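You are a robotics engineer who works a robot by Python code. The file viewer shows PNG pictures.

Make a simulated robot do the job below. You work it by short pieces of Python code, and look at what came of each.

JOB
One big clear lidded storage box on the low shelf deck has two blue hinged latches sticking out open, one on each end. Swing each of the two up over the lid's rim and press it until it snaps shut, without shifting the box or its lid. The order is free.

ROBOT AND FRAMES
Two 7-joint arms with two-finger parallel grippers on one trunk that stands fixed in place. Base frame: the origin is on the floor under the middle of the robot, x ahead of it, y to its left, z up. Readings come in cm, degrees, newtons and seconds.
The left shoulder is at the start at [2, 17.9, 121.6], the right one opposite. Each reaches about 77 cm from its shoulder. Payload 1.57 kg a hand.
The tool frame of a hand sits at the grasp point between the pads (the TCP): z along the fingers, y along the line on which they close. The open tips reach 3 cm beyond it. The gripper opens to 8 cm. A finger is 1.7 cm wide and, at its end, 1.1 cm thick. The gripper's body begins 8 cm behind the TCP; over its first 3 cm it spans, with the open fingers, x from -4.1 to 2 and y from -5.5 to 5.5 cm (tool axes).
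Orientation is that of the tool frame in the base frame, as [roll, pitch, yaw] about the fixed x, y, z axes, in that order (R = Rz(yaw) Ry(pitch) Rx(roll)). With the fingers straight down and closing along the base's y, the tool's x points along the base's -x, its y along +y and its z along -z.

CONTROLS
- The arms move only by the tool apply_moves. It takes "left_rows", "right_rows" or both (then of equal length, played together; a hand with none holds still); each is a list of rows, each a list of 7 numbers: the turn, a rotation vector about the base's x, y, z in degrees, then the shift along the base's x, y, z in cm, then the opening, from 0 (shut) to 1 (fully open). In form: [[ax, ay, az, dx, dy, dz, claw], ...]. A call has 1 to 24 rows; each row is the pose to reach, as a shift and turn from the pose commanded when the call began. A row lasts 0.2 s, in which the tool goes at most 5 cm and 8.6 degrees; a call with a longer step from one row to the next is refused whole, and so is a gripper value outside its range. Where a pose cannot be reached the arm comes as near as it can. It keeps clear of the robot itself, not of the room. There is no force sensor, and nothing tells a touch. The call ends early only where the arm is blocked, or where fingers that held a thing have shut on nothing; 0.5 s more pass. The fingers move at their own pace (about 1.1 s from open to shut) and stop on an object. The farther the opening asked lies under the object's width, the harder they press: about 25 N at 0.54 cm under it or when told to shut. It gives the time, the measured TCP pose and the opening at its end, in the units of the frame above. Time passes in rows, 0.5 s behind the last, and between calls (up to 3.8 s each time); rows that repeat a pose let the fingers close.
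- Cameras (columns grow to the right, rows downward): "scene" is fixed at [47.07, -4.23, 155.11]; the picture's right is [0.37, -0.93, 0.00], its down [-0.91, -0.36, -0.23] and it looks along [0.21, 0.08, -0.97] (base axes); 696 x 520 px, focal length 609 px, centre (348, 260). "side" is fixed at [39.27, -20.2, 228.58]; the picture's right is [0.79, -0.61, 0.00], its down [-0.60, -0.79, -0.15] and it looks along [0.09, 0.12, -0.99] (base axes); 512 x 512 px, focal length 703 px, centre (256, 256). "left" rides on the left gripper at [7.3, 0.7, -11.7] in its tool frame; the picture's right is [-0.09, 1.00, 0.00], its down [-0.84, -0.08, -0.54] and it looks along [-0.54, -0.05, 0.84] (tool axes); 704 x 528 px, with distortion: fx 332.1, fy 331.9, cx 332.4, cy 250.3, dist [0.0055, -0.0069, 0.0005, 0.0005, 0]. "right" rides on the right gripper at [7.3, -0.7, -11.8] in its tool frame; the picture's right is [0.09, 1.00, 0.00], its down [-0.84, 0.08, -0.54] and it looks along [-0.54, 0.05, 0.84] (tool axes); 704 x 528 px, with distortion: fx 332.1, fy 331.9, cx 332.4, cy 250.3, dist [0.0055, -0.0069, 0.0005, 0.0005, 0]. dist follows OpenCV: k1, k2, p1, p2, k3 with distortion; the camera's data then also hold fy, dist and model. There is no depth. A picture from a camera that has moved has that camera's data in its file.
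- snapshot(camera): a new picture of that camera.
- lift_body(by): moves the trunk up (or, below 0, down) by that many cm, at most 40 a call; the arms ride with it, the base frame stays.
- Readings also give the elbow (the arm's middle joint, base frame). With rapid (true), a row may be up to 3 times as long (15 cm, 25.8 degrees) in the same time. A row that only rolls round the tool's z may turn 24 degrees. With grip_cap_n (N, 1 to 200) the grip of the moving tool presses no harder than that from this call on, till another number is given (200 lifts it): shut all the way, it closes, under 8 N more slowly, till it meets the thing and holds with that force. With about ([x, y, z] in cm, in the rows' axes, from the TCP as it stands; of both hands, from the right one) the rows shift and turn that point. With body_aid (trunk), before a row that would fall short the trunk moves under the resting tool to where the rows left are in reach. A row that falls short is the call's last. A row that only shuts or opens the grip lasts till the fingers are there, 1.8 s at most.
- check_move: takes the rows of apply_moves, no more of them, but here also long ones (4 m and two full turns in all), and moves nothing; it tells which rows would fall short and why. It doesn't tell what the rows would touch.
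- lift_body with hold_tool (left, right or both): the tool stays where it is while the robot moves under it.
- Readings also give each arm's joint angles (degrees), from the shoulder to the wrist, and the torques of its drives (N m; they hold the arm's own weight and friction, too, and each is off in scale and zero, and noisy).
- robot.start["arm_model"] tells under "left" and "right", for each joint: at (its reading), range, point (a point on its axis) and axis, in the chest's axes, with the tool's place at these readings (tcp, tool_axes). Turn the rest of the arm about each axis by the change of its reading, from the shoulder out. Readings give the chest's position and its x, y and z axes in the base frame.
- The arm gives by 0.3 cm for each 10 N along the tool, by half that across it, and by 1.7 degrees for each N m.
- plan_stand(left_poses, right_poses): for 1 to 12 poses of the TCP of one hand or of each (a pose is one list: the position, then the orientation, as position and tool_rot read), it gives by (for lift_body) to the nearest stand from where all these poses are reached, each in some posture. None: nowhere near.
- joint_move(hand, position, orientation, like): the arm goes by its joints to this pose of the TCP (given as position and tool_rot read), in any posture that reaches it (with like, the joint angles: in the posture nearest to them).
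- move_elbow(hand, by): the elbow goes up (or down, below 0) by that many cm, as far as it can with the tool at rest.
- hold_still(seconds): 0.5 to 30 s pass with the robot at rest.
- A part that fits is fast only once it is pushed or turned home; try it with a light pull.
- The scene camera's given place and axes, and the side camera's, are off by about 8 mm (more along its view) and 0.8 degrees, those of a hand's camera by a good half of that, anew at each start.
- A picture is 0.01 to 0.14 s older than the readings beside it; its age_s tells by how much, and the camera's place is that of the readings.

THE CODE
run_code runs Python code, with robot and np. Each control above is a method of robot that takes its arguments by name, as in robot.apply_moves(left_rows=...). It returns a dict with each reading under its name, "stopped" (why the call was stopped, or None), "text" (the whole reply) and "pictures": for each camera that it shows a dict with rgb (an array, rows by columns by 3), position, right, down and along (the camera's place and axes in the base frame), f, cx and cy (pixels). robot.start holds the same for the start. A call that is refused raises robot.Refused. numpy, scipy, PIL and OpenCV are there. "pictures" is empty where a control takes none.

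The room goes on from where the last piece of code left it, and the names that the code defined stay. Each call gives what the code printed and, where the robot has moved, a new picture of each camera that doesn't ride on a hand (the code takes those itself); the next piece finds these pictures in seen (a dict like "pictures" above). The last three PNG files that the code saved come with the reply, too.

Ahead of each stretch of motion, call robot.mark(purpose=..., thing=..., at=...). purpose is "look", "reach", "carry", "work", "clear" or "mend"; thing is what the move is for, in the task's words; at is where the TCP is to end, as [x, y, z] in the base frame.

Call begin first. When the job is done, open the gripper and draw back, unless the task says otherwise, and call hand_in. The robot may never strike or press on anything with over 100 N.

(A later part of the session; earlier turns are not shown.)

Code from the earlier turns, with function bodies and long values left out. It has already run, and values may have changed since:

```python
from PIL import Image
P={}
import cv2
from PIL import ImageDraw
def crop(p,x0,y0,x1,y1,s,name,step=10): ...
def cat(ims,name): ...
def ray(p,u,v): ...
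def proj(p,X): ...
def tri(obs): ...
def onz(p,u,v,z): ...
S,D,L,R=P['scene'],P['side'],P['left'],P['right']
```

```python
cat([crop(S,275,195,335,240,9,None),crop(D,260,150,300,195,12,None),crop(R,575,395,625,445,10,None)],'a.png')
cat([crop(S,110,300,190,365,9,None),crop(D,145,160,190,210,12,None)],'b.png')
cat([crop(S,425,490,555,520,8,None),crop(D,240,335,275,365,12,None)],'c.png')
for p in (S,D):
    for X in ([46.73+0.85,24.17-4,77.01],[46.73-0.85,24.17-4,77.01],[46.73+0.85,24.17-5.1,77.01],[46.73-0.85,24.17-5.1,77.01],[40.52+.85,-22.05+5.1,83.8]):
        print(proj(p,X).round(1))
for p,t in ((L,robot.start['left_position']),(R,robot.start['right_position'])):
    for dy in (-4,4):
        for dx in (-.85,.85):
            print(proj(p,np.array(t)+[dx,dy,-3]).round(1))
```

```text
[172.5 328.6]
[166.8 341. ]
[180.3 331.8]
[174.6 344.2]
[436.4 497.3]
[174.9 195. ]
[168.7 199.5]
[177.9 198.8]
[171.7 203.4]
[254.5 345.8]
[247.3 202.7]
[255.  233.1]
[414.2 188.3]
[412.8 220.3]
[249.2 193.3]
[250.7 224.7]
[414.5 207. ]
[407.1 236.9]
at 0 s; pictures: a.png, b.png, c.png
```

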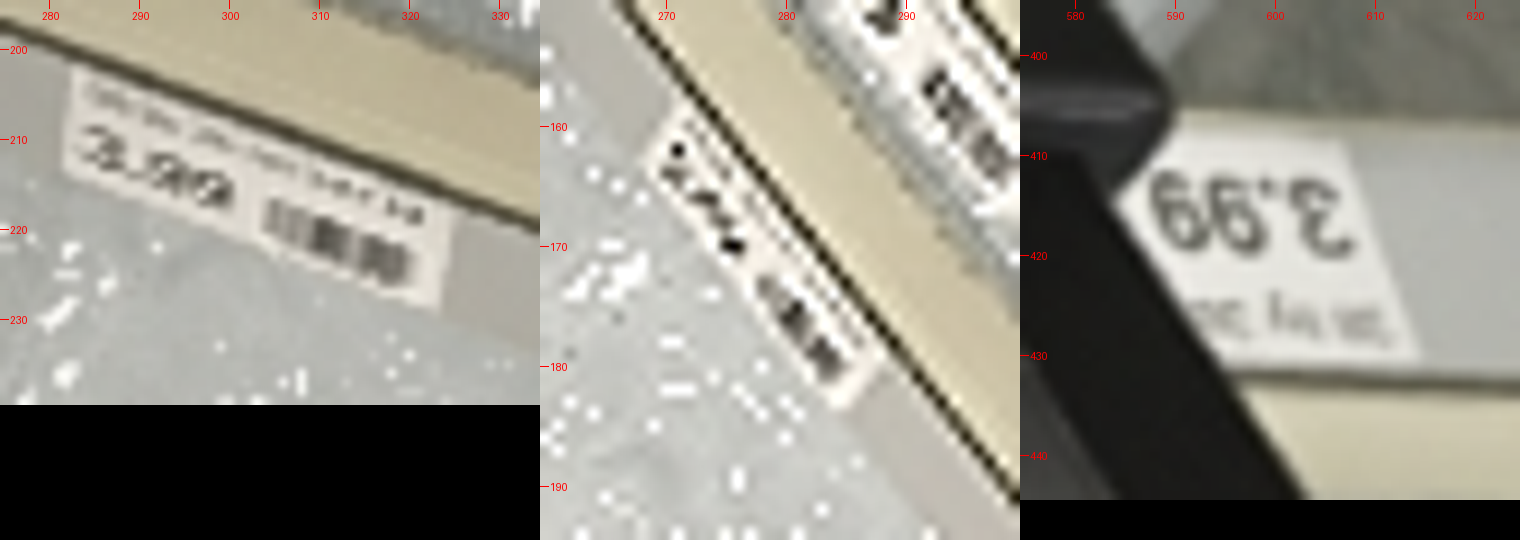

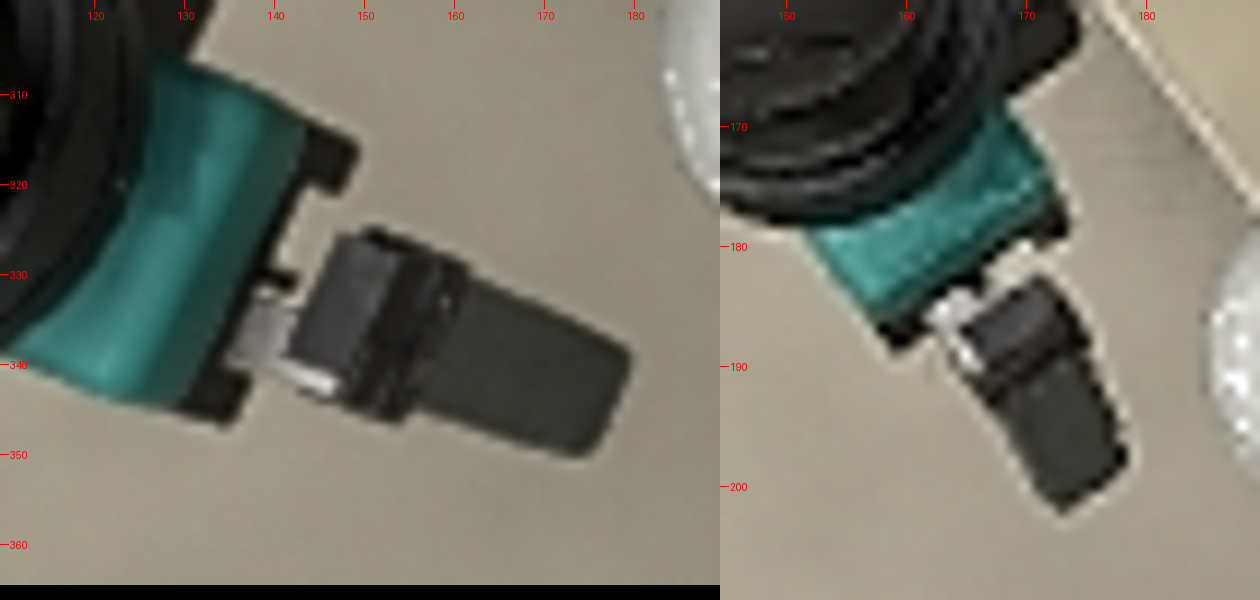

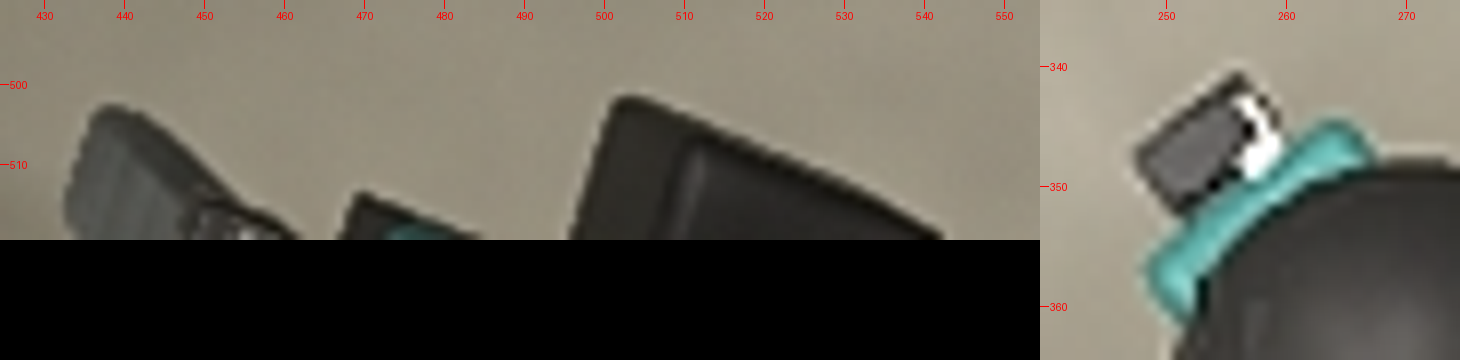

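```python
from scipy.spatial.transform import Rotation as Rot
from scipy.optimize import least_squares
def adj(p,e):
    q=dict(p); M=np.array([p['right'],p['down'],p['along']]).T
    M2=M@Rot.from_rotvec(np.radians(e[3:])).as_matrix()
    q['position']=np.array(p['position'])+M@e[:3]
    q['right'],q['down'],q['along']=M2.T
    return q
cams=['scene','side','left','right']
obs={
'Ln':[('scene',S,180.3,255.3),('side',D,200.8,152),('left',L,386.7,254)],
'Lf':[('scene',S,205.8,201.5),('side',D,232.5,129),('left',L,386.8,319.5)],
'Rn':[('scene',S,542.5,396),('side',D,354.5,349),('right',R,253.7,258.5)],
'Rf':[('scene',S,560.5,335.5),('side',D,385.7,323.5),('right',R,256,312)],
'labBL':[('scene',S,281.3,213.3),('side',D,267.6,162.6),('right',R,607,408.6)],
'labTL':[('scene',S,282.5,202),('side',D,271.5,158),('right',R,614.7,430.7)],
'f1':[('scene',S,180,338.5),('side',D,179,197.8)],
'f2':[('scene',S,174.7,350.8),('side',D,173,202.6)],
'f3':[('scene',S,437,502)],
}
known={'f1':[47.58,19.07,77.01],'f2':[45.88,19.07,77.01],'f3':[41.37,-16.95,83.8]}
def BA(obs,known,extra=None):
    names=list(obs)
    X0=[known[n] if n in known else tri([o[1:] for o in obs[n]])[0] for n in names]
    def f(x):
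        E={c:x[6*i:6*i+6] for i,c in enumerate(cams)}
        X=dict(zip(names,x[24:].reshape(-1,3)))
        r=[]
        for c in cams:
            s=np.array([.5,.5,.8,.5,.5,.5])*(1 if c in('scene','side') else .55)
            r+=list(E[c]/s)
        for n in names:
            for c,p,u,v in obs[n]:
                r+=list((proj(adj(p,E[c]),X[n])-[u,v])/0.6)
            if n in known: r+=list((X[n]-known[n])/0.15)
        if extra: r+=extra(X)
        return np.array(r)
    s=least_squares(f,np.r_[np.zeros(24),np.ravel(X0)])
    C=np.linalg.inv(s.jac.T@s.jac); sd=np.sqrt(np.diag(C))
    E={c:s.x[6*i:6*i+6] for i,c in enumerate(cams)}
    X=dict(zip(names,s.x[24:].reshape(-1,3)))
    print('cost',s.cost)
    for c in cams: print(c,E[c].round(2))
    for i,n in enumerate(names): print(n,X[n].round(2),sd[24+3*i:27+3*i].round(2))
    return E,X
E,X=BA(obs,known,lambda X:[(X['Ln'][2]-X['Lf'][2])/.05,(X['Rn'][2]-X['Rf'][2])/.05,(X['Ln'][2]-X['Rn'][2])/.7])
S2,D2,L2,R2=[adj(p,E[c]) for p,c in zip((S,D,L,R),cams)]
print('gap low shelf top',tri([(S2,143,146),(D2,213.5,84.5)]))
print('gap 2nd shelf top',tri([(S2,76.5,60),(D2,208,41.5)]))
print('left stack lid corner',tri([(S2,32,252),(D2,120,102),(L2,625,167)]))
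print('left lower lid corner',tri([(S2,95,283),(D2,138,133),(L2,516,112)]))
print('white bin rim at corner',tri([(S2,598,428),(D2,385,400),(R2,178,214)]))
print('box lid corner L',tri([(S2,186,321),(D2,185.5,188),(L2,331,202),(R2,698,247)]))
print('box lid corner R',tri([(S2,496,438),(D2,310,351),(R2,292,218)]))
for z in (55,60,65,70):
    print(z,'bin edge',onz(S2,594,336,z),onz(S2,583,385,z),onz(D2,408,344,z),onz(D2,390,358,z),onz(R2,222,300,z),onz(R2,228,360,z))
for z in (55,60,65,70):
    print(z,'lstack edge',onz(S2,93,145,z),onz(S2,48,235,z),onz(D2,185,61,z),onz(D2,130,100,z),onz(L2,550,350,z),onz(L2,608,200,z))
for z in (62,63,64,65,66):
    print(z,'lid L edge',onz(S2,231,196,z),onz(S2,185,295,z),onz(D2,246,136,z),onz(D2,190,178,z),onz(L2,341,230,z),onz(L2,355,400,z))
    print(z,'lid R edge',onz(S2,542.5,315,z),onz(S2,509.5,420,z),onz(D2,379,304.5,z),onz(D2,325,346,z),onz(R2,285,240,z),onz(R2,283.3,355,z))
    print(z,'lid front',onz(L2,50,218,z),onz(L2,290,196,z),onz(R2,330,212,z),onz(R2,660,239,z),onz(S2,210,332,z),onz(S2,475,437,z))
```

```text
cost 4.418725907798086
scene [-0.23 -0.4  -0.44  0.24  0.27  0.33]
side [-0.07  0.09  0.54 -0.02 -0.09  0.04]
left [ 0.09 -0.12  0.03  0.09  0.05 -0.01]
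right [-0.08  0.17  0.27 -0.06 -0.03  0.07]
Ln [59.54 29.01 61.86] [0.18 0.21 0.51]
Lf [69.21 28.97 61.86] [0.23 0.22 0.5 ]
Rn [ 59.5  -31.06  61.31] [0.23 0.22 0.53]
Rf [ 69.25 -31.01  61.32] [0.28 0.22 0.53]
labBL [68.35 13.95 74.94] [0.2  0.17 0.49]
labTL [69.31 13.88 77.13] [0.2  0.17 0.48]
f1 [47.55 19.09 77.02] [0.1  0.11 0.15]
f2 [45.87 19.06 77.01] [0.1  0.11 0.15]
f3 [ 41.36 -17.    83.81] [0.12 0.12 0.15]
gap low shelf top (array([69.57, 35.15, 77.31]), [array([-2. ,  1.1]), array([ 1.4, -0. ])])
gap 2nd shelf top (array([69.61, 34.96, 98.92]), [array([-1.8,  1. ]), array([ 1.1, -0. ])])
left stack lid corner (array([51.58, 51.11, 61.92]), [array([ 0.1, -0.3]), array([1.7, 0.3]), array([ 5.4, -3.6])])
left lower lid corner (array([51.57, 51.18, 38.08]), [array([-2.5, -1.3]), array([-0.3,  0.4]), array([-3.6,  0.6])])
white bin rim at corner (array([ 59.51, -45.64,  49.34]), [array([5.4, 1.2]), array([-1. , -3.4]), array([ 0., -3.])])
box lid corner L (array([50.86, 23.32, 64.72]), [array([-0.6, -4.6]), array([-0.4,  0.1]), array([-5.7, -7.8]), array([0.8, 1.7])])
box lid corner R (array([ 50.81, -25.39,  65.28]), [array([-0.5,  1. ]), array([1.2, 0.8]), array([2.5, 0.4])])
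55 bin edge [ 72.67 -37.98  55.  ] [ 64.35 -38.48  55.  ] [ 71.46 -38.6   55.  ] [ 65.84 -38.55  55.  ] [ 73.09 -38.21  55.  ] [ 88.79 -38.43  55.  ]
60 bin edge [ 71.4  -36.29  60.  ] [ 63.5  -36.76  60.  ] [ 70.53 -38.07  60.  ] [ 65.07 -38.02  60.  ] [ 68.52 -36.43  60.  ] [ 82.4  -36.62  60.  ]
65 bin edge [ 70.14 -34.6   65.  ] [ 62.65 -35.05  65.  ] [ 69.6  -37.53  65.  ] [ 64.3  -37.49  65.  ] [ 63.94 -34.65  65.  ] [ 76.02 -34.82  65.  ]
70 bin edge [ 68.88 -32.9   70.  ] [ 61.8  -33.33  70.  ] [ 68.66 -37.    70.  ] [ 63.53 -36.96  70.  ] [ 59.37 -32.87  70.  ] [ 69.64 -33.01  70.  ]
55 lstack edge [73.21 54.39 55.  ] [55.52 54.05 55.  ] [71.74 53.2  55.  ] [54.15 53.29 55.  ] [85.29 56.19 55.  ] [58.81 56.24 55.  ]
60 lstack edge [71.92 51.49 60.  ] [55.1  51.17 60.  ] [70.8  51.08 60.  ] [53.72 51.16 60.  ] [79.04 51.93 60.  ] [56.17 51.98 60.  ]
65 lstack edge [70.63 48.6  65.  ] [54.69 48.29 65.  ] [69.86 48.96 65.  ] [53.29 49.04 65.  ] [72.79 47.68 65.  ] [53.53 47.72 65.  ]
70 lstack edge [69.34 45.7  70.  ] [54.28 45.41 70.  ] [68.92 46.84 70.  ] [52.86 46.92 70.  ] [66.53 43.43 70.  ] [50.89 43.46 70.  ]
62 lid L edge [71.51 25.49 62.  ] [54.   25.61 62.  ] [70.72 25.5  62.  ] [53.49 25.34 62.  ] [56.07 24.35 62.  ] [85.22 24.16 62.  ]
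62 lid R edge [ 71.15 -27.28  62.  ] [ 54.28 -27.28  62.  ] [ 70.59 -26.52  62.  ] [ 54.43 -26.4   62.  ] [ 55.74 -26.78  62.  ] [ 77.81 -26.79  62.  ]
62 lid front [52.02 -4.54 62.  ] [51.89 19.76 62.  ] [ 51.28 -21.38  62.  ] [51.33 20.98 62.  ] [50.15 19.61 62.  ] [ 50.12 -23.26  62.  ]
63 lid L edge [71.25 25.18 63.  ] [53.93 25.29 63.  ] [70.53 25.22 63.  ] [53.4  25.07 63.  ] [55.51 24.37 63.  ] [83.67 24.19 63.  ]
63 lid R edge [ 70.9  -27.03  63.  ] [ 54.21 -27.03  63.  ] [ 70.4  -26.48  63.  ] [ 54.34 -26.37  63.  ] [ 55.13 -26.67  63.  ] [ 76.59 -26.68  63.  ]
63 lid front [51.59 -3.54 63.  ] [51.47 19.94 63.  ] [ 50.78 -21.42  63.  ] [50.84 19.78 63.  ] [50.11 19.36 63.  ] [ 50.09 -23.05  63.  ]
64 lid L edge [70.99 24.86 64.  ] [53.86 24.97 64.  ] [70.34 24.95 64.  ] [53.32 24.79 64.  ] [54.95 24.39 64.  ] [82.13 24.21 64.  ]
64 lid R edge [ 70.64 -26.78  64.  ] [ 54.13 -26.78  64.  ] [ 70.21 -26.44  64.  ] [ 54.25 -26.33  64.  ] [ 54.51 -26.56  64.  ] [ 75.37 -26.57  64.  ]
64 lid front [51.17 -2.54 64.  ] [51.05 20.11 64.  ] [ 50.29 -21.45  64.  ] [50.34 18.58 64.  ] [50.08 19.11 64.  ] [ 50.06 -22.84  64.  ]
65 lid L edge [70.73 24.55 65.  ] [53.79 24.66 65.  ] [70.15 24.67 65.  ] [53.23 24.52 65.  ] [54.39 24.41 65.  ] [80.59 24.24 65.  ]
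65 lid R edge [ 70.39 -26.53  65.  ] [ 54.06 -26.53  65.  ] [ 70.02 -26.4   65.  ] [ 54.16 -26.29  65.  ] [ 53.9  -26.45  65.  ] [ 74.15 -26.45  65.  ]
65 lid front [50.75 -1.55 65.  ] [50.63 20.29 65.  ] [ 49.8  -21.49  65.  ] [49.85 17.38 65.  ] [50.05 18.86 65.  ] [ 50.03 -22.64  65.  ]
66 lid L edge [70.47 24.23 66.  ] [53.72 24.34 66.  ] [69.96 24.4  66.  ] [53.14 24.24 66.  ] [53.83 24.44 66.  ] [79.04 24.27 66.  ]
66 lid R edge [ 70.13 -26.28  66.  ] [ 53.98 -26.28  66.  ] [ 69.83 -26.37  66.  ] [ 54.06 -26.25  66.  ] [ 53.28 -26.33  66.  ] [ 72.93 -26.34  66.  ]
66 lid front [50.32 -0.55 66.  ] [50.21 20.47 66.  ] [ 49.31 -21.53  66.  ] [49.36 16.18 66.  ] [50.02 18.61 66.  ] [ 50.   -22.43  66.  ]
at 0 s; pictures: none, as the robot has not moved
```

```python
AM=robot.start['arm_model']
def fk(h,q):
    m=AM[h]; T=np.eye(4); pts=[]
    for i in range(7):
        a=np.array(m['axis'][i]); p=np.array(m['point'][i])
        pts.append((T@np.r_[p,1])[:3])
        Rm=Rot.from_rotvec(a/np.linalg.norm(a)*np.radians(q[i]-m['at'][i])).as_matrix()
        A=np.eye(4); A[:3,:3]=Rm; A[:3,3]=p-Rm@p; T=T@A
    return (T@np.r_[m['tcp'],1])[:3], T[:3,:3]@np.array(m['tool_axes']).T, np.array(pts)
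def ik(h,p,Rm,q0):
    rg=np.array(AM[h]['range'])
    def f(q):
        a,b,_=fk(h,q)
        return np.r_[a-p,20*Rot.from_matrix(b@Rm.T).as_rotvec(),0.005*(q-q0)]
    s=least_squares(f,np.clip(q0,rg[:,0]+.01,rg[:,1]-.01),bounds=(rg[:,0],rg[:,1]))
    return s.x,np.linalg.norm(s.fun[:6])
SG={'left':1,'right':-1}
def ori(h,d,roll=0):
    z=np.array([d[0],d[1]*SG[h],d[2]]); z/=np.linalg.norm(z)
    x=np.array([0,0,-1.]); x-=z*(x@z); x/=np.linalg.norm(x)
    M=np.array([x,np.cross(z,x),z]).T
    return M@Rot.from_euler('z',roll*SG[h],degrees=True).as_matrix()
def eul(M): return Rot.from_matrix(M).as_euler('xyz',degrees=True)
def mat(e): return Rot.from_euler('xyz',e,degrees=True).as_matrix()
st=robot.start
for d in ((0.82,-0.40,-0.41),(0.78,-0.40,-0.48)):
  for roll in (0,25):
    print('d',d,'roll',roll)
    for h in SG:
        M=ori(h,d,roll); p0=np.array(st[h+'_position']); M0=mat(st[h+'_tool_rot'])
        yc=-1.0
        tips=[np.array([55,yc+SG[h]*34,60+25.]),np.array([63,yc+SG[h]*29.5,57+25.]),np.array([63,yc+SG[h]*26.5,63.5+25.])]
        rv=Rot.from_matrix(M@M0.T).as_rotvec()
        q=np.array(st[h+'_joint angles']); ch=np.array(st['chest position'])
        for t in np.linspace(0,1,12)[1:]:
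            q,e=ik(h,p0+(tips[0]-3*M[:,2]-p0)*t-ch,Rot.from_rotvec(rv*t).as_matrix()@M0,q)
        print(h,M[:,0].round(2),q.round(),round(e,2))
        for tp in tips[1:]:
            q,e=ik(h,tp-3*M[:,2]-ch,M,q); print('   ',q.round(),round(e,2),fk(h,q)[2][3].round())
        rows=[list(np.degrees(rv))+list(tp-3*M[:,2]-p0)+[0] for tp in tips]
        print(robot.check_move(**{h+'_rows':rows})['text'])
```

```text
d (0.82, -0.4, -0.41) roll 0
left [-0.37  0.18 -0.91] [ 13.  44. -13.  69. 108. -33. -71.] 0.01
    [ 35.  28. -17.  39. 105. -37. -85.] 0.02 [ 19.  31. -20.]
    [ 31.  36. -23.  64.  88. -31. -52.] 0.02 [ 17.  34. -19.]
every row is in reach
right [-0.37 -0.18 -0.91] [  70.   60. -122.   65. -124.  -32. -147.] 0.0
    [  64.   36. -125.   31. -125.  -37. -130.] 0.02 [ 24. -33. -13.]
    [  75.   49. -119.   61. -124.  -20. -142.] 0.01 [ 22. -38.  -7.]
every row is in reach
d (0.82, -0.4, -0.41) roll 25
left [-0.15  0.54 -0.83] [ 14.  46. -16.  69. 111. -31. -97.] 0.01
    [  35.   29.  -20.   39.  109.  -36. -111.] 0.02 [ 19.  31. -20.]
    [ 32.  38. -28.  64.  92. -28. -77.] 0.02 [ 17.  35. -19.]
every row is in reach
right [-0.15 -0.54 -0.83] [  62.   62. -107.   65. -137.  -28. -166.] 0.0
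    [  60.   37. -112.   31. -139.  -35. -152.] 0.02 [ 23. -34. -13.]
    [  70.   50. -107.   61. -140.  -17. -158.] 0.01 [ 21. -39.  -8.]
every row is in reach
d (0.78, -0.4, -0.48) roll 0
left [-0.43  0.22 -0.88] [ 16.  48. -18.  70. 103. -34. -62.] 0.01
    [ 37.  30. -22.  40. 101. -37. -77.] 0.01 [ 20.  32. -19.]
    [ 34.  38. -27.  64.  84. -34. -45.] 0.01 [ 17.  35. -18.]
every row is in reach
right [-0.43 -0.22 -0.88] [  82.   57. -139.   66. -119.  -32. -145.] 0.0
    [  70.   34. -140.   33. -119.  -37. -127.] 0.02 [ 25. -33. -11.]
    [  85.   45. -136.   61. -118.  -22. -138.] 0.01 [ 24. -37.  -4.]
every row is in reach
d (0.78, -0.4, -0.48) roll 25
left [-0.19  0.57 -0.79] [ 17.  50. -22.  70. 107. -32. -89.] 0.01
    [  38.   31.  -26.   40.  104.  -36. -102.] 0.01 [ 20.  32. -19.]
    [ 36.  40. -32.  64.  87. -32. -70.] 0.02 [ 18.  35. -18.]
every row is in reach
right [-0.19 -0.57 -0.79] [  76.   60. -127.   66. -130.  -28. -165.] 0.0
    [  67.   36. -129.   33. -130.  -35. -149.] 0.02 [ 24. -33. -11.]
    [  81.   47. -126.   61. -131.  -19. -156.] 0.01 [ 23. -38.  -5.]
every row is in reach
at 0 s; pictures: scene, side
```

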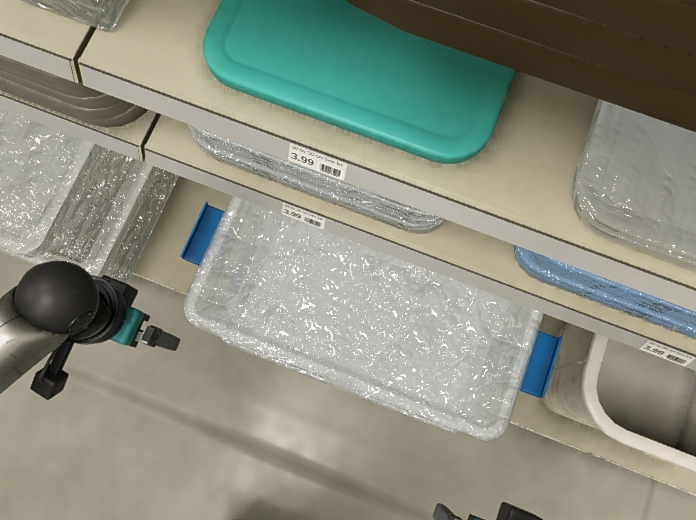

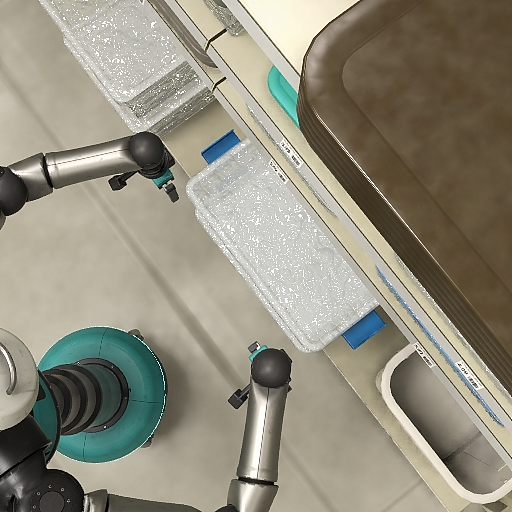

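```python
DV=(0.80,-0.43,-0.42); yc=-1.0
MM={h:ori(h,DV) for h in SG}
cmd={h:(np.array(st[h+'_position'],float),mat(st[h+'_tool_rot'])) for h in SG}
def ease(n):
    t=np.arange(1,n+1)/n; return t*t*(3-2*t)
goal={h:np.array([53.2,yc+SG[h]*34,80.])-3*MM[h][:,2] for h in SG}
rows={}
for h in SG:
    p0,M0=cmd[h]; rv=np.degrees(Rot.from_matrix(MM[h]@M0.T).as_rotvec())
    rows[h+'_rows']=[[float(v) for v in list(rv*s)+list((goal[h]-p0)*s)+[max(0,1-(i+1)/10)]] for i,s in enumerate(ease(14))]
c=robot.check_move(**rows); print(c['text'])
if 'short' not in c['text']:
    robot.mark(purpose='reach',thing='the two blue latches',at=[float(v) for v in goal['left']])
    r=robot.apply_moves(**rows); print(r['text'],r['stopped'])
    for h in SG: print(h,goal[h].round(2),eul(MM[h]).round(1))
```

```text
every row is in reach
clock: 4.4
left_position: [50.87, 34.33, 81.23]
left_tool_rot: [-179.9, 65.2, 152.0]
left_width: 0.0
left_joint angles: [13.7, 40.4, -13.1, 58.2, 117.5, -37.7, -88.0]
left_joint torques: [6.63, 7.97, 3.69, 5.14, 0.49, 0.08, 0.17]
left_elbow: [10.01, 36.33, 100.06]
right_position: [50.95, -36.33, 81.29]
right_tool_rot: [-179.8, 65.3, -151.7]
right_width: 0.01
right_joint angles: [56.3, 55.5, -111.9, 53.1, -131.1, -37.5, -143.7]
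right_joint torques: [10.21, 3.68, 4.51, -1.22, 0.29, -0.8, 0.13]
right_elbow: [16.74, -40.53, 110.43]
left joints allow a turn about the tool's z of: [80.0, -280.0]
right joints allow a turn about the tool's z of: [320.0, -40.0]
trunk travel left (down, up): [-26.9, 30.1]
chest position: [-0.01, 0.04, 121.49]
chest axes: [[1.0, 0.0, -0.0001], [0.0, 1.0, 0.0], [0.0001, 0.0, 1.0]] None
left [50.8  34.29 81.26] [180.   65.2 151.7]
right [ 50.8  -36.29  81.26] [-180.    65.2 -151.7]
at 4 s; pictures: scene, side
```

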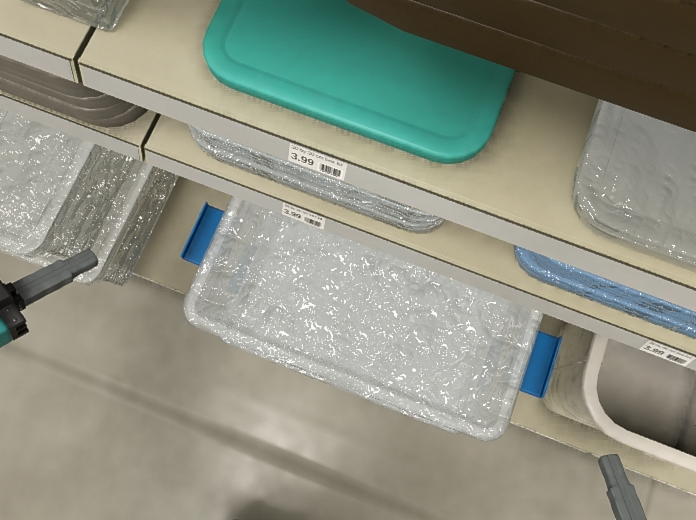

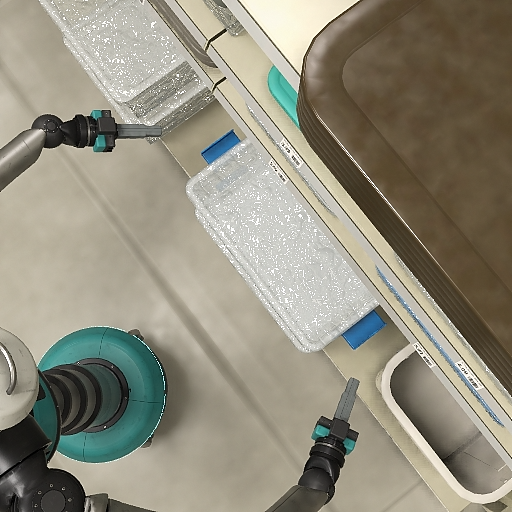

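```python
def snap(c): return robot.snapshot(camera=c)['pictures'][c]
P1={c:snap(c) for c in cams}; r1=r
cat([Image.fromarray(P1['left']['rgb']),Image.fromarray(P1['right']['rgb'])],'a.png')
for h,ns in (('left',('Ln','Lf')),('right',('Rn','Rf'))):
    for n in ns: print(n,proj(adj(P1[h],E[h]),X[n]).round(1))
cat([crop(P1['scene'],60,235,110,285,8,None),crop(P1['scene'],585,440,635,490,8,None),crop(P1['side'],140,115,172,147,10,None),crop(P1['side'],338,368,370,400,10,None)],'b.png')
for h in SG:
    tip=np.array(r[h+'_position'])+3*mat(r[h+'_tool_rot'])[:,2]
    print(h,tip,proj(S2,tip),proj(D2,tip))
```

```text
Ln [304.6 -65.7]
Lf [366.4   4. ]
Rn [362.8 -93. ]
Rf [298.6 -13.6]
left [53.27209801 33.04685171 79.97164567] [ 93.46318251 254.39152366] [160.48949788 129.98492676]
right [ 53.35471264 -35.04708915  80.03640642] [609.30002161 455.1381386 ] [355.06896264 380.33508024]
at 4 s; pictures: a.png, b.png
```

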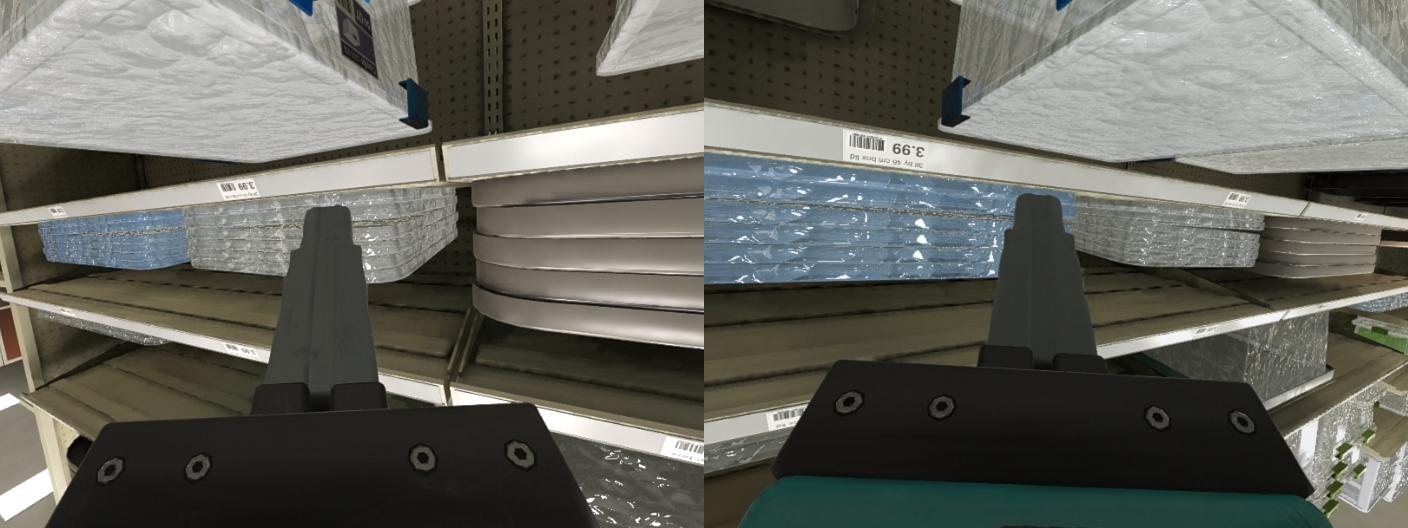

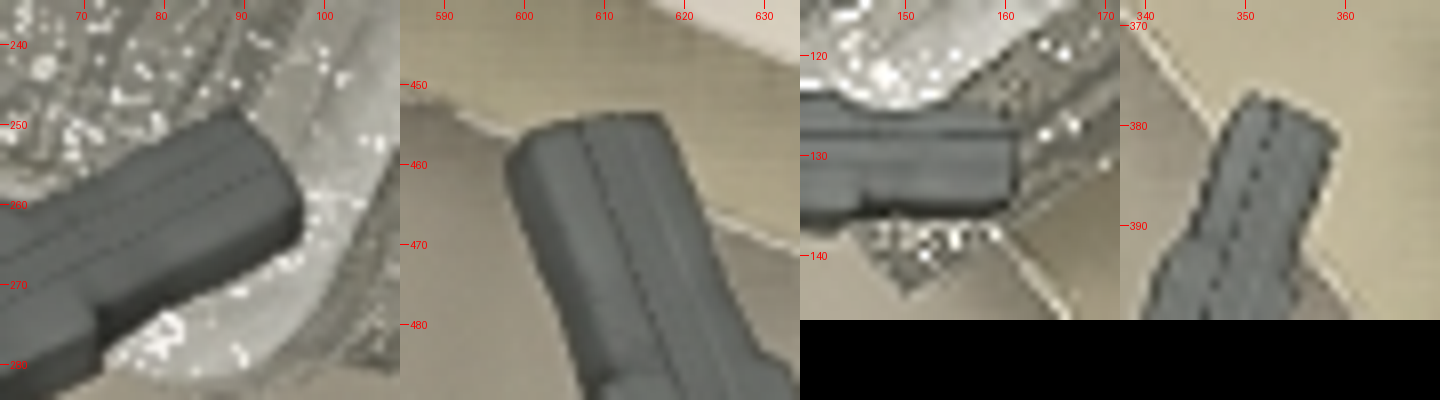

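```python
robot.mark(purpose='reach',thing='the two blue latches',at=[50.8,34.3,65.3])
r=robot.lift_body(by=-10,hold_tool='both'); print(r['text'],r['stopped'])
if not r['stopped']:
    r=robot.lift_body(by=-16); print(r['text'],r['stopped'])
P2={c:snap(c) for c in cams}; r2=r
Image.fromarray(P2['left']['rgb']).resize((1408,1056),Image.BICUBIC).save('a.png')
Image.fromarray(P2['right']['rgb']).resize((1408,1056),Image.BICUBIC).save('b.png')
for h,ns in (('left',('Ln','Lf')),('right',('Rn','Rf'))):
    for n in ns: print(n,proj(adj(P2[h],E[h]),X[n]).round(1))
```

```text
clock: 6.6
left_position: [50.83, 34.38, 81.22]
left_tool_rot: [-179.9, 65.1, 151.9]
left_width: 0.0
left_joint angles: [10.7, 57.3, -18.3, 81.1, 113.6, -29.1, -62.7]
left_joint torques: [5.56, 8.71, 6.53, 3.31, 0.49, 0.29, 0.01]
left_elbow: [7.77, 42.01, 95.72]
right_position: [50.98, -36.36, 81.29]
right_tool_rot: [-179.8, 65.3, -151.8]
right_width: 0.01
right_joint angles: [75.7, 70.6, -117.1, 77.1, -141.0, -24.4, -136.3]
right_joint torques: [9.31, 1.13, 7.28, -1.24, 0.27, -0.86, 0.13]
right_elbow: [13.43, -44.31, 107.12]
trunk travel left (down, up): [-16.9, 40.1]
chest position: [0.1, -0.03, 111.77]
chest axes: [[1.0, 0.0, -0.0001], [0.0, 1.0, 0.0], [0.0001, 0.0, 1.0]] None
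clock: 9.1
left_position: [50.67, 34.37, 65.35]
left_tool_rot: [-180.0, 65.1, 151.8]
left_width: 0.0
left_joint angles: [10.8, 57.7, -18.7, 81.3, 114.0, -28.9, -62.7]
left_joint torques: [5.97, 8.79, 6.68, 3.29, 0.49, 0.24, 0.05]
left_elbow: [7.35, 42.04, 79.87]
right_position: [50.87, -36.29, 65.31]
right_tool_rot: [-179.8, 65.3, -151.8]
right_width: 0.01
right_joint angles: [76.1, 70.7, -117.5, 77.2, -140.9, -24.3, -136.3]
right_joint torques: [9.05, 0.98, 6.42, -1.11, 0.3, -0.85, 0.1]
right_elbow: [13.26, -44.3, 91.47]
trunk travel left (down, up): [-0.9, 56.1]
chest position: [0.1, -0.09, 95.48]
chest axes: [[1.0, 0.0, 0.0], [0.0, 1.0, 0.0], [0.0, 0.0, 1.0]] None
Ln [324.5 182.4]
Lf [377.1 184. ]
Rn [340.7 168.5]
Rf [287.4 173.5]
at 9 s; pictures: scene, side, a.png, b.png
```

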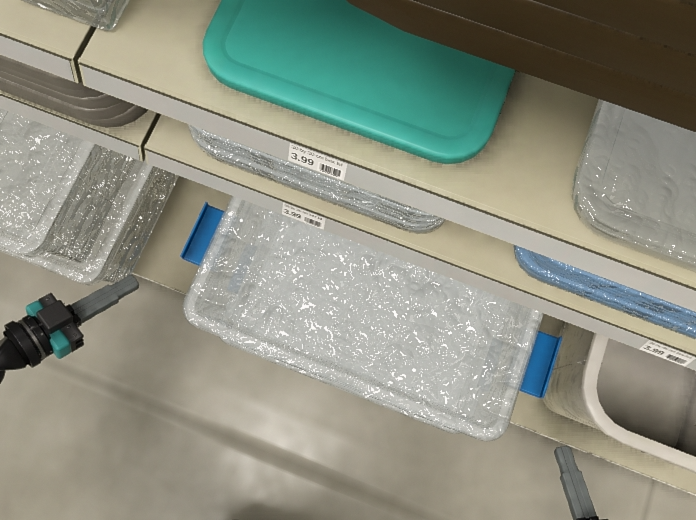

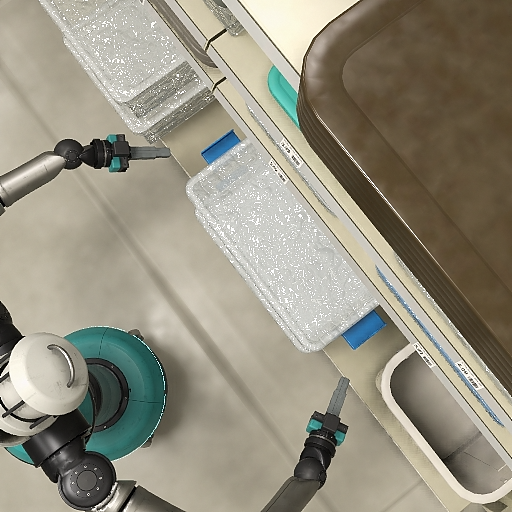

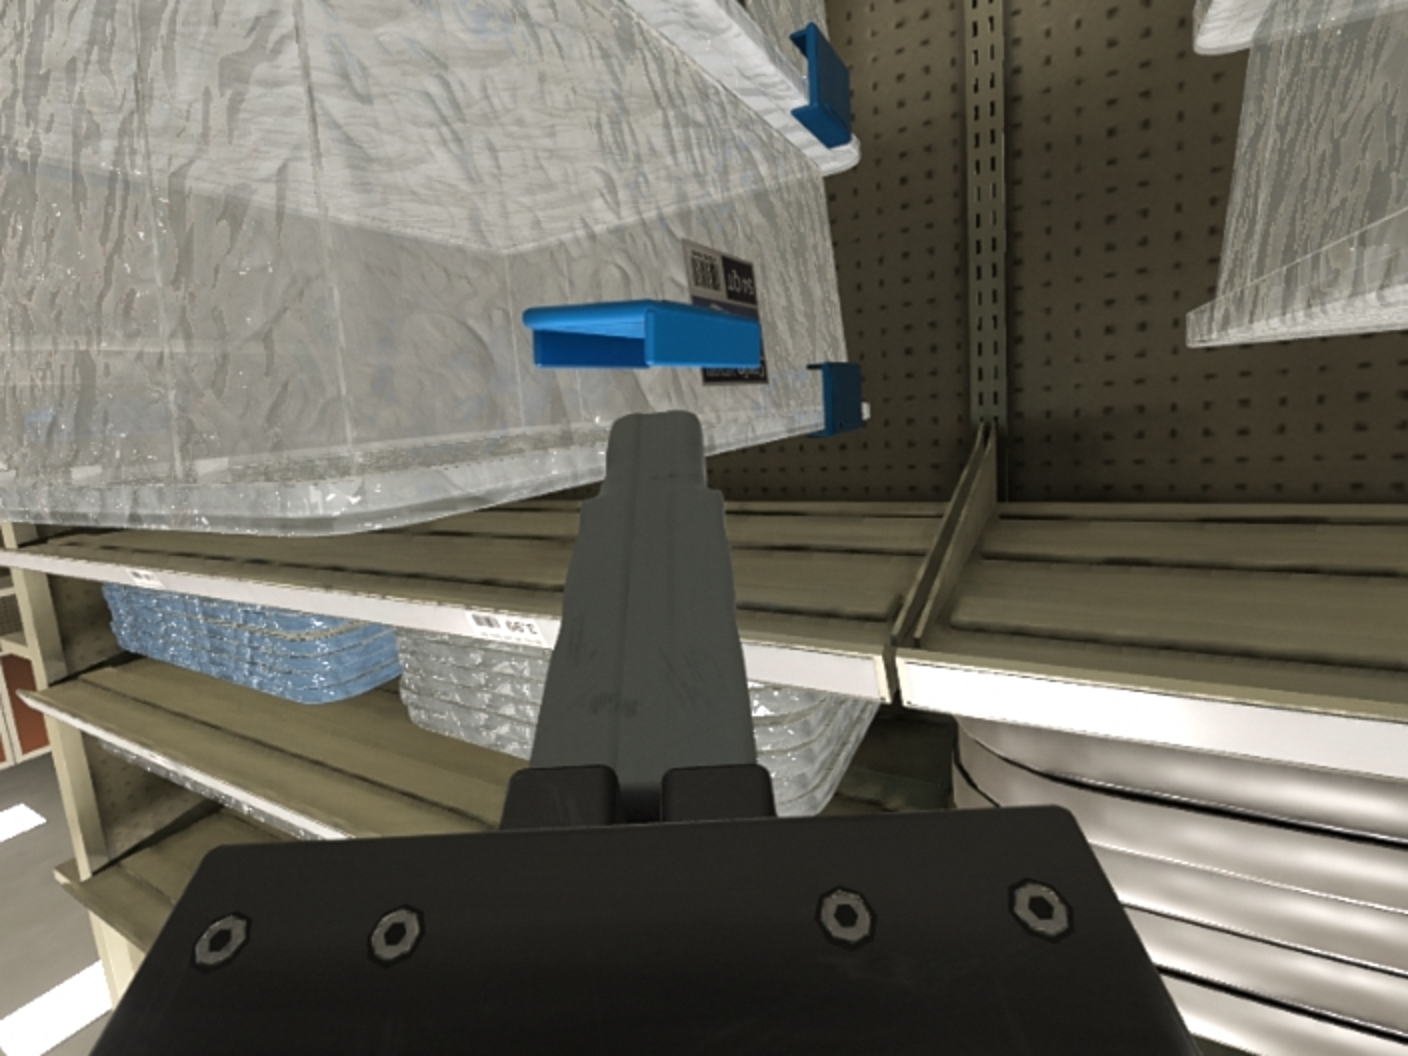

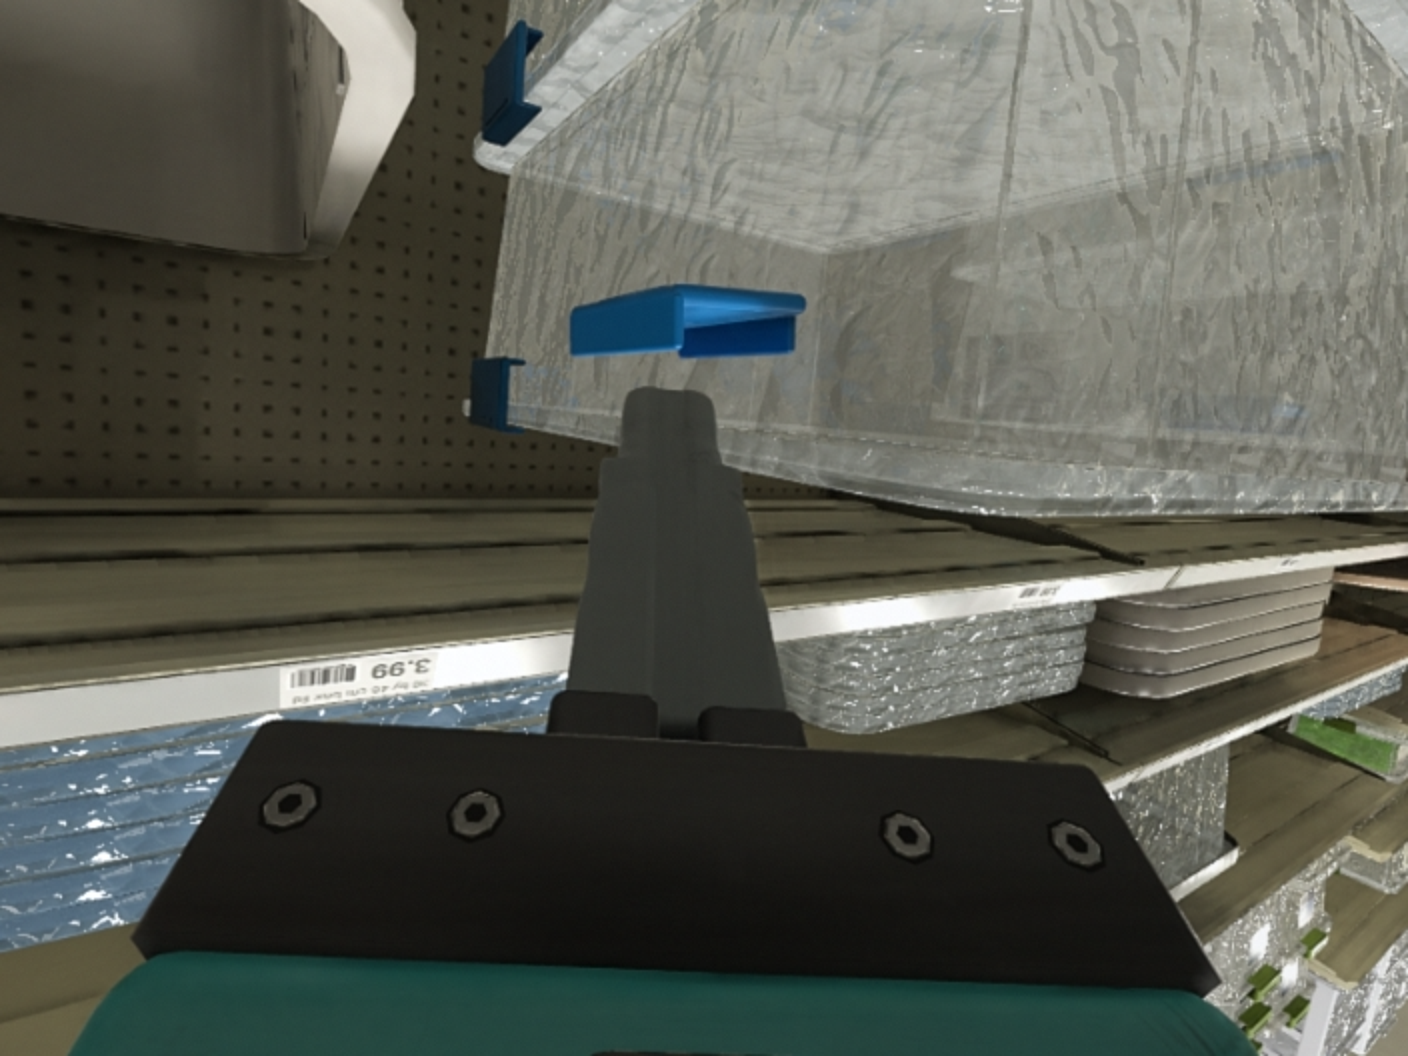

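```python
crop(P2['left'],245,135,445,275,7,'a.png')
crop(P2['right'],222,130,422,270,7,'b.png')
cat([crop(P2['left'],385,5,440,90,8,None),crop(P2['right'],230,5,285,90,8,None),crop(P1['left'],390,70,440,140,8,None)],'c.png')
```

```text
at 9 s; pictures: a.png, b.png, c.png
```

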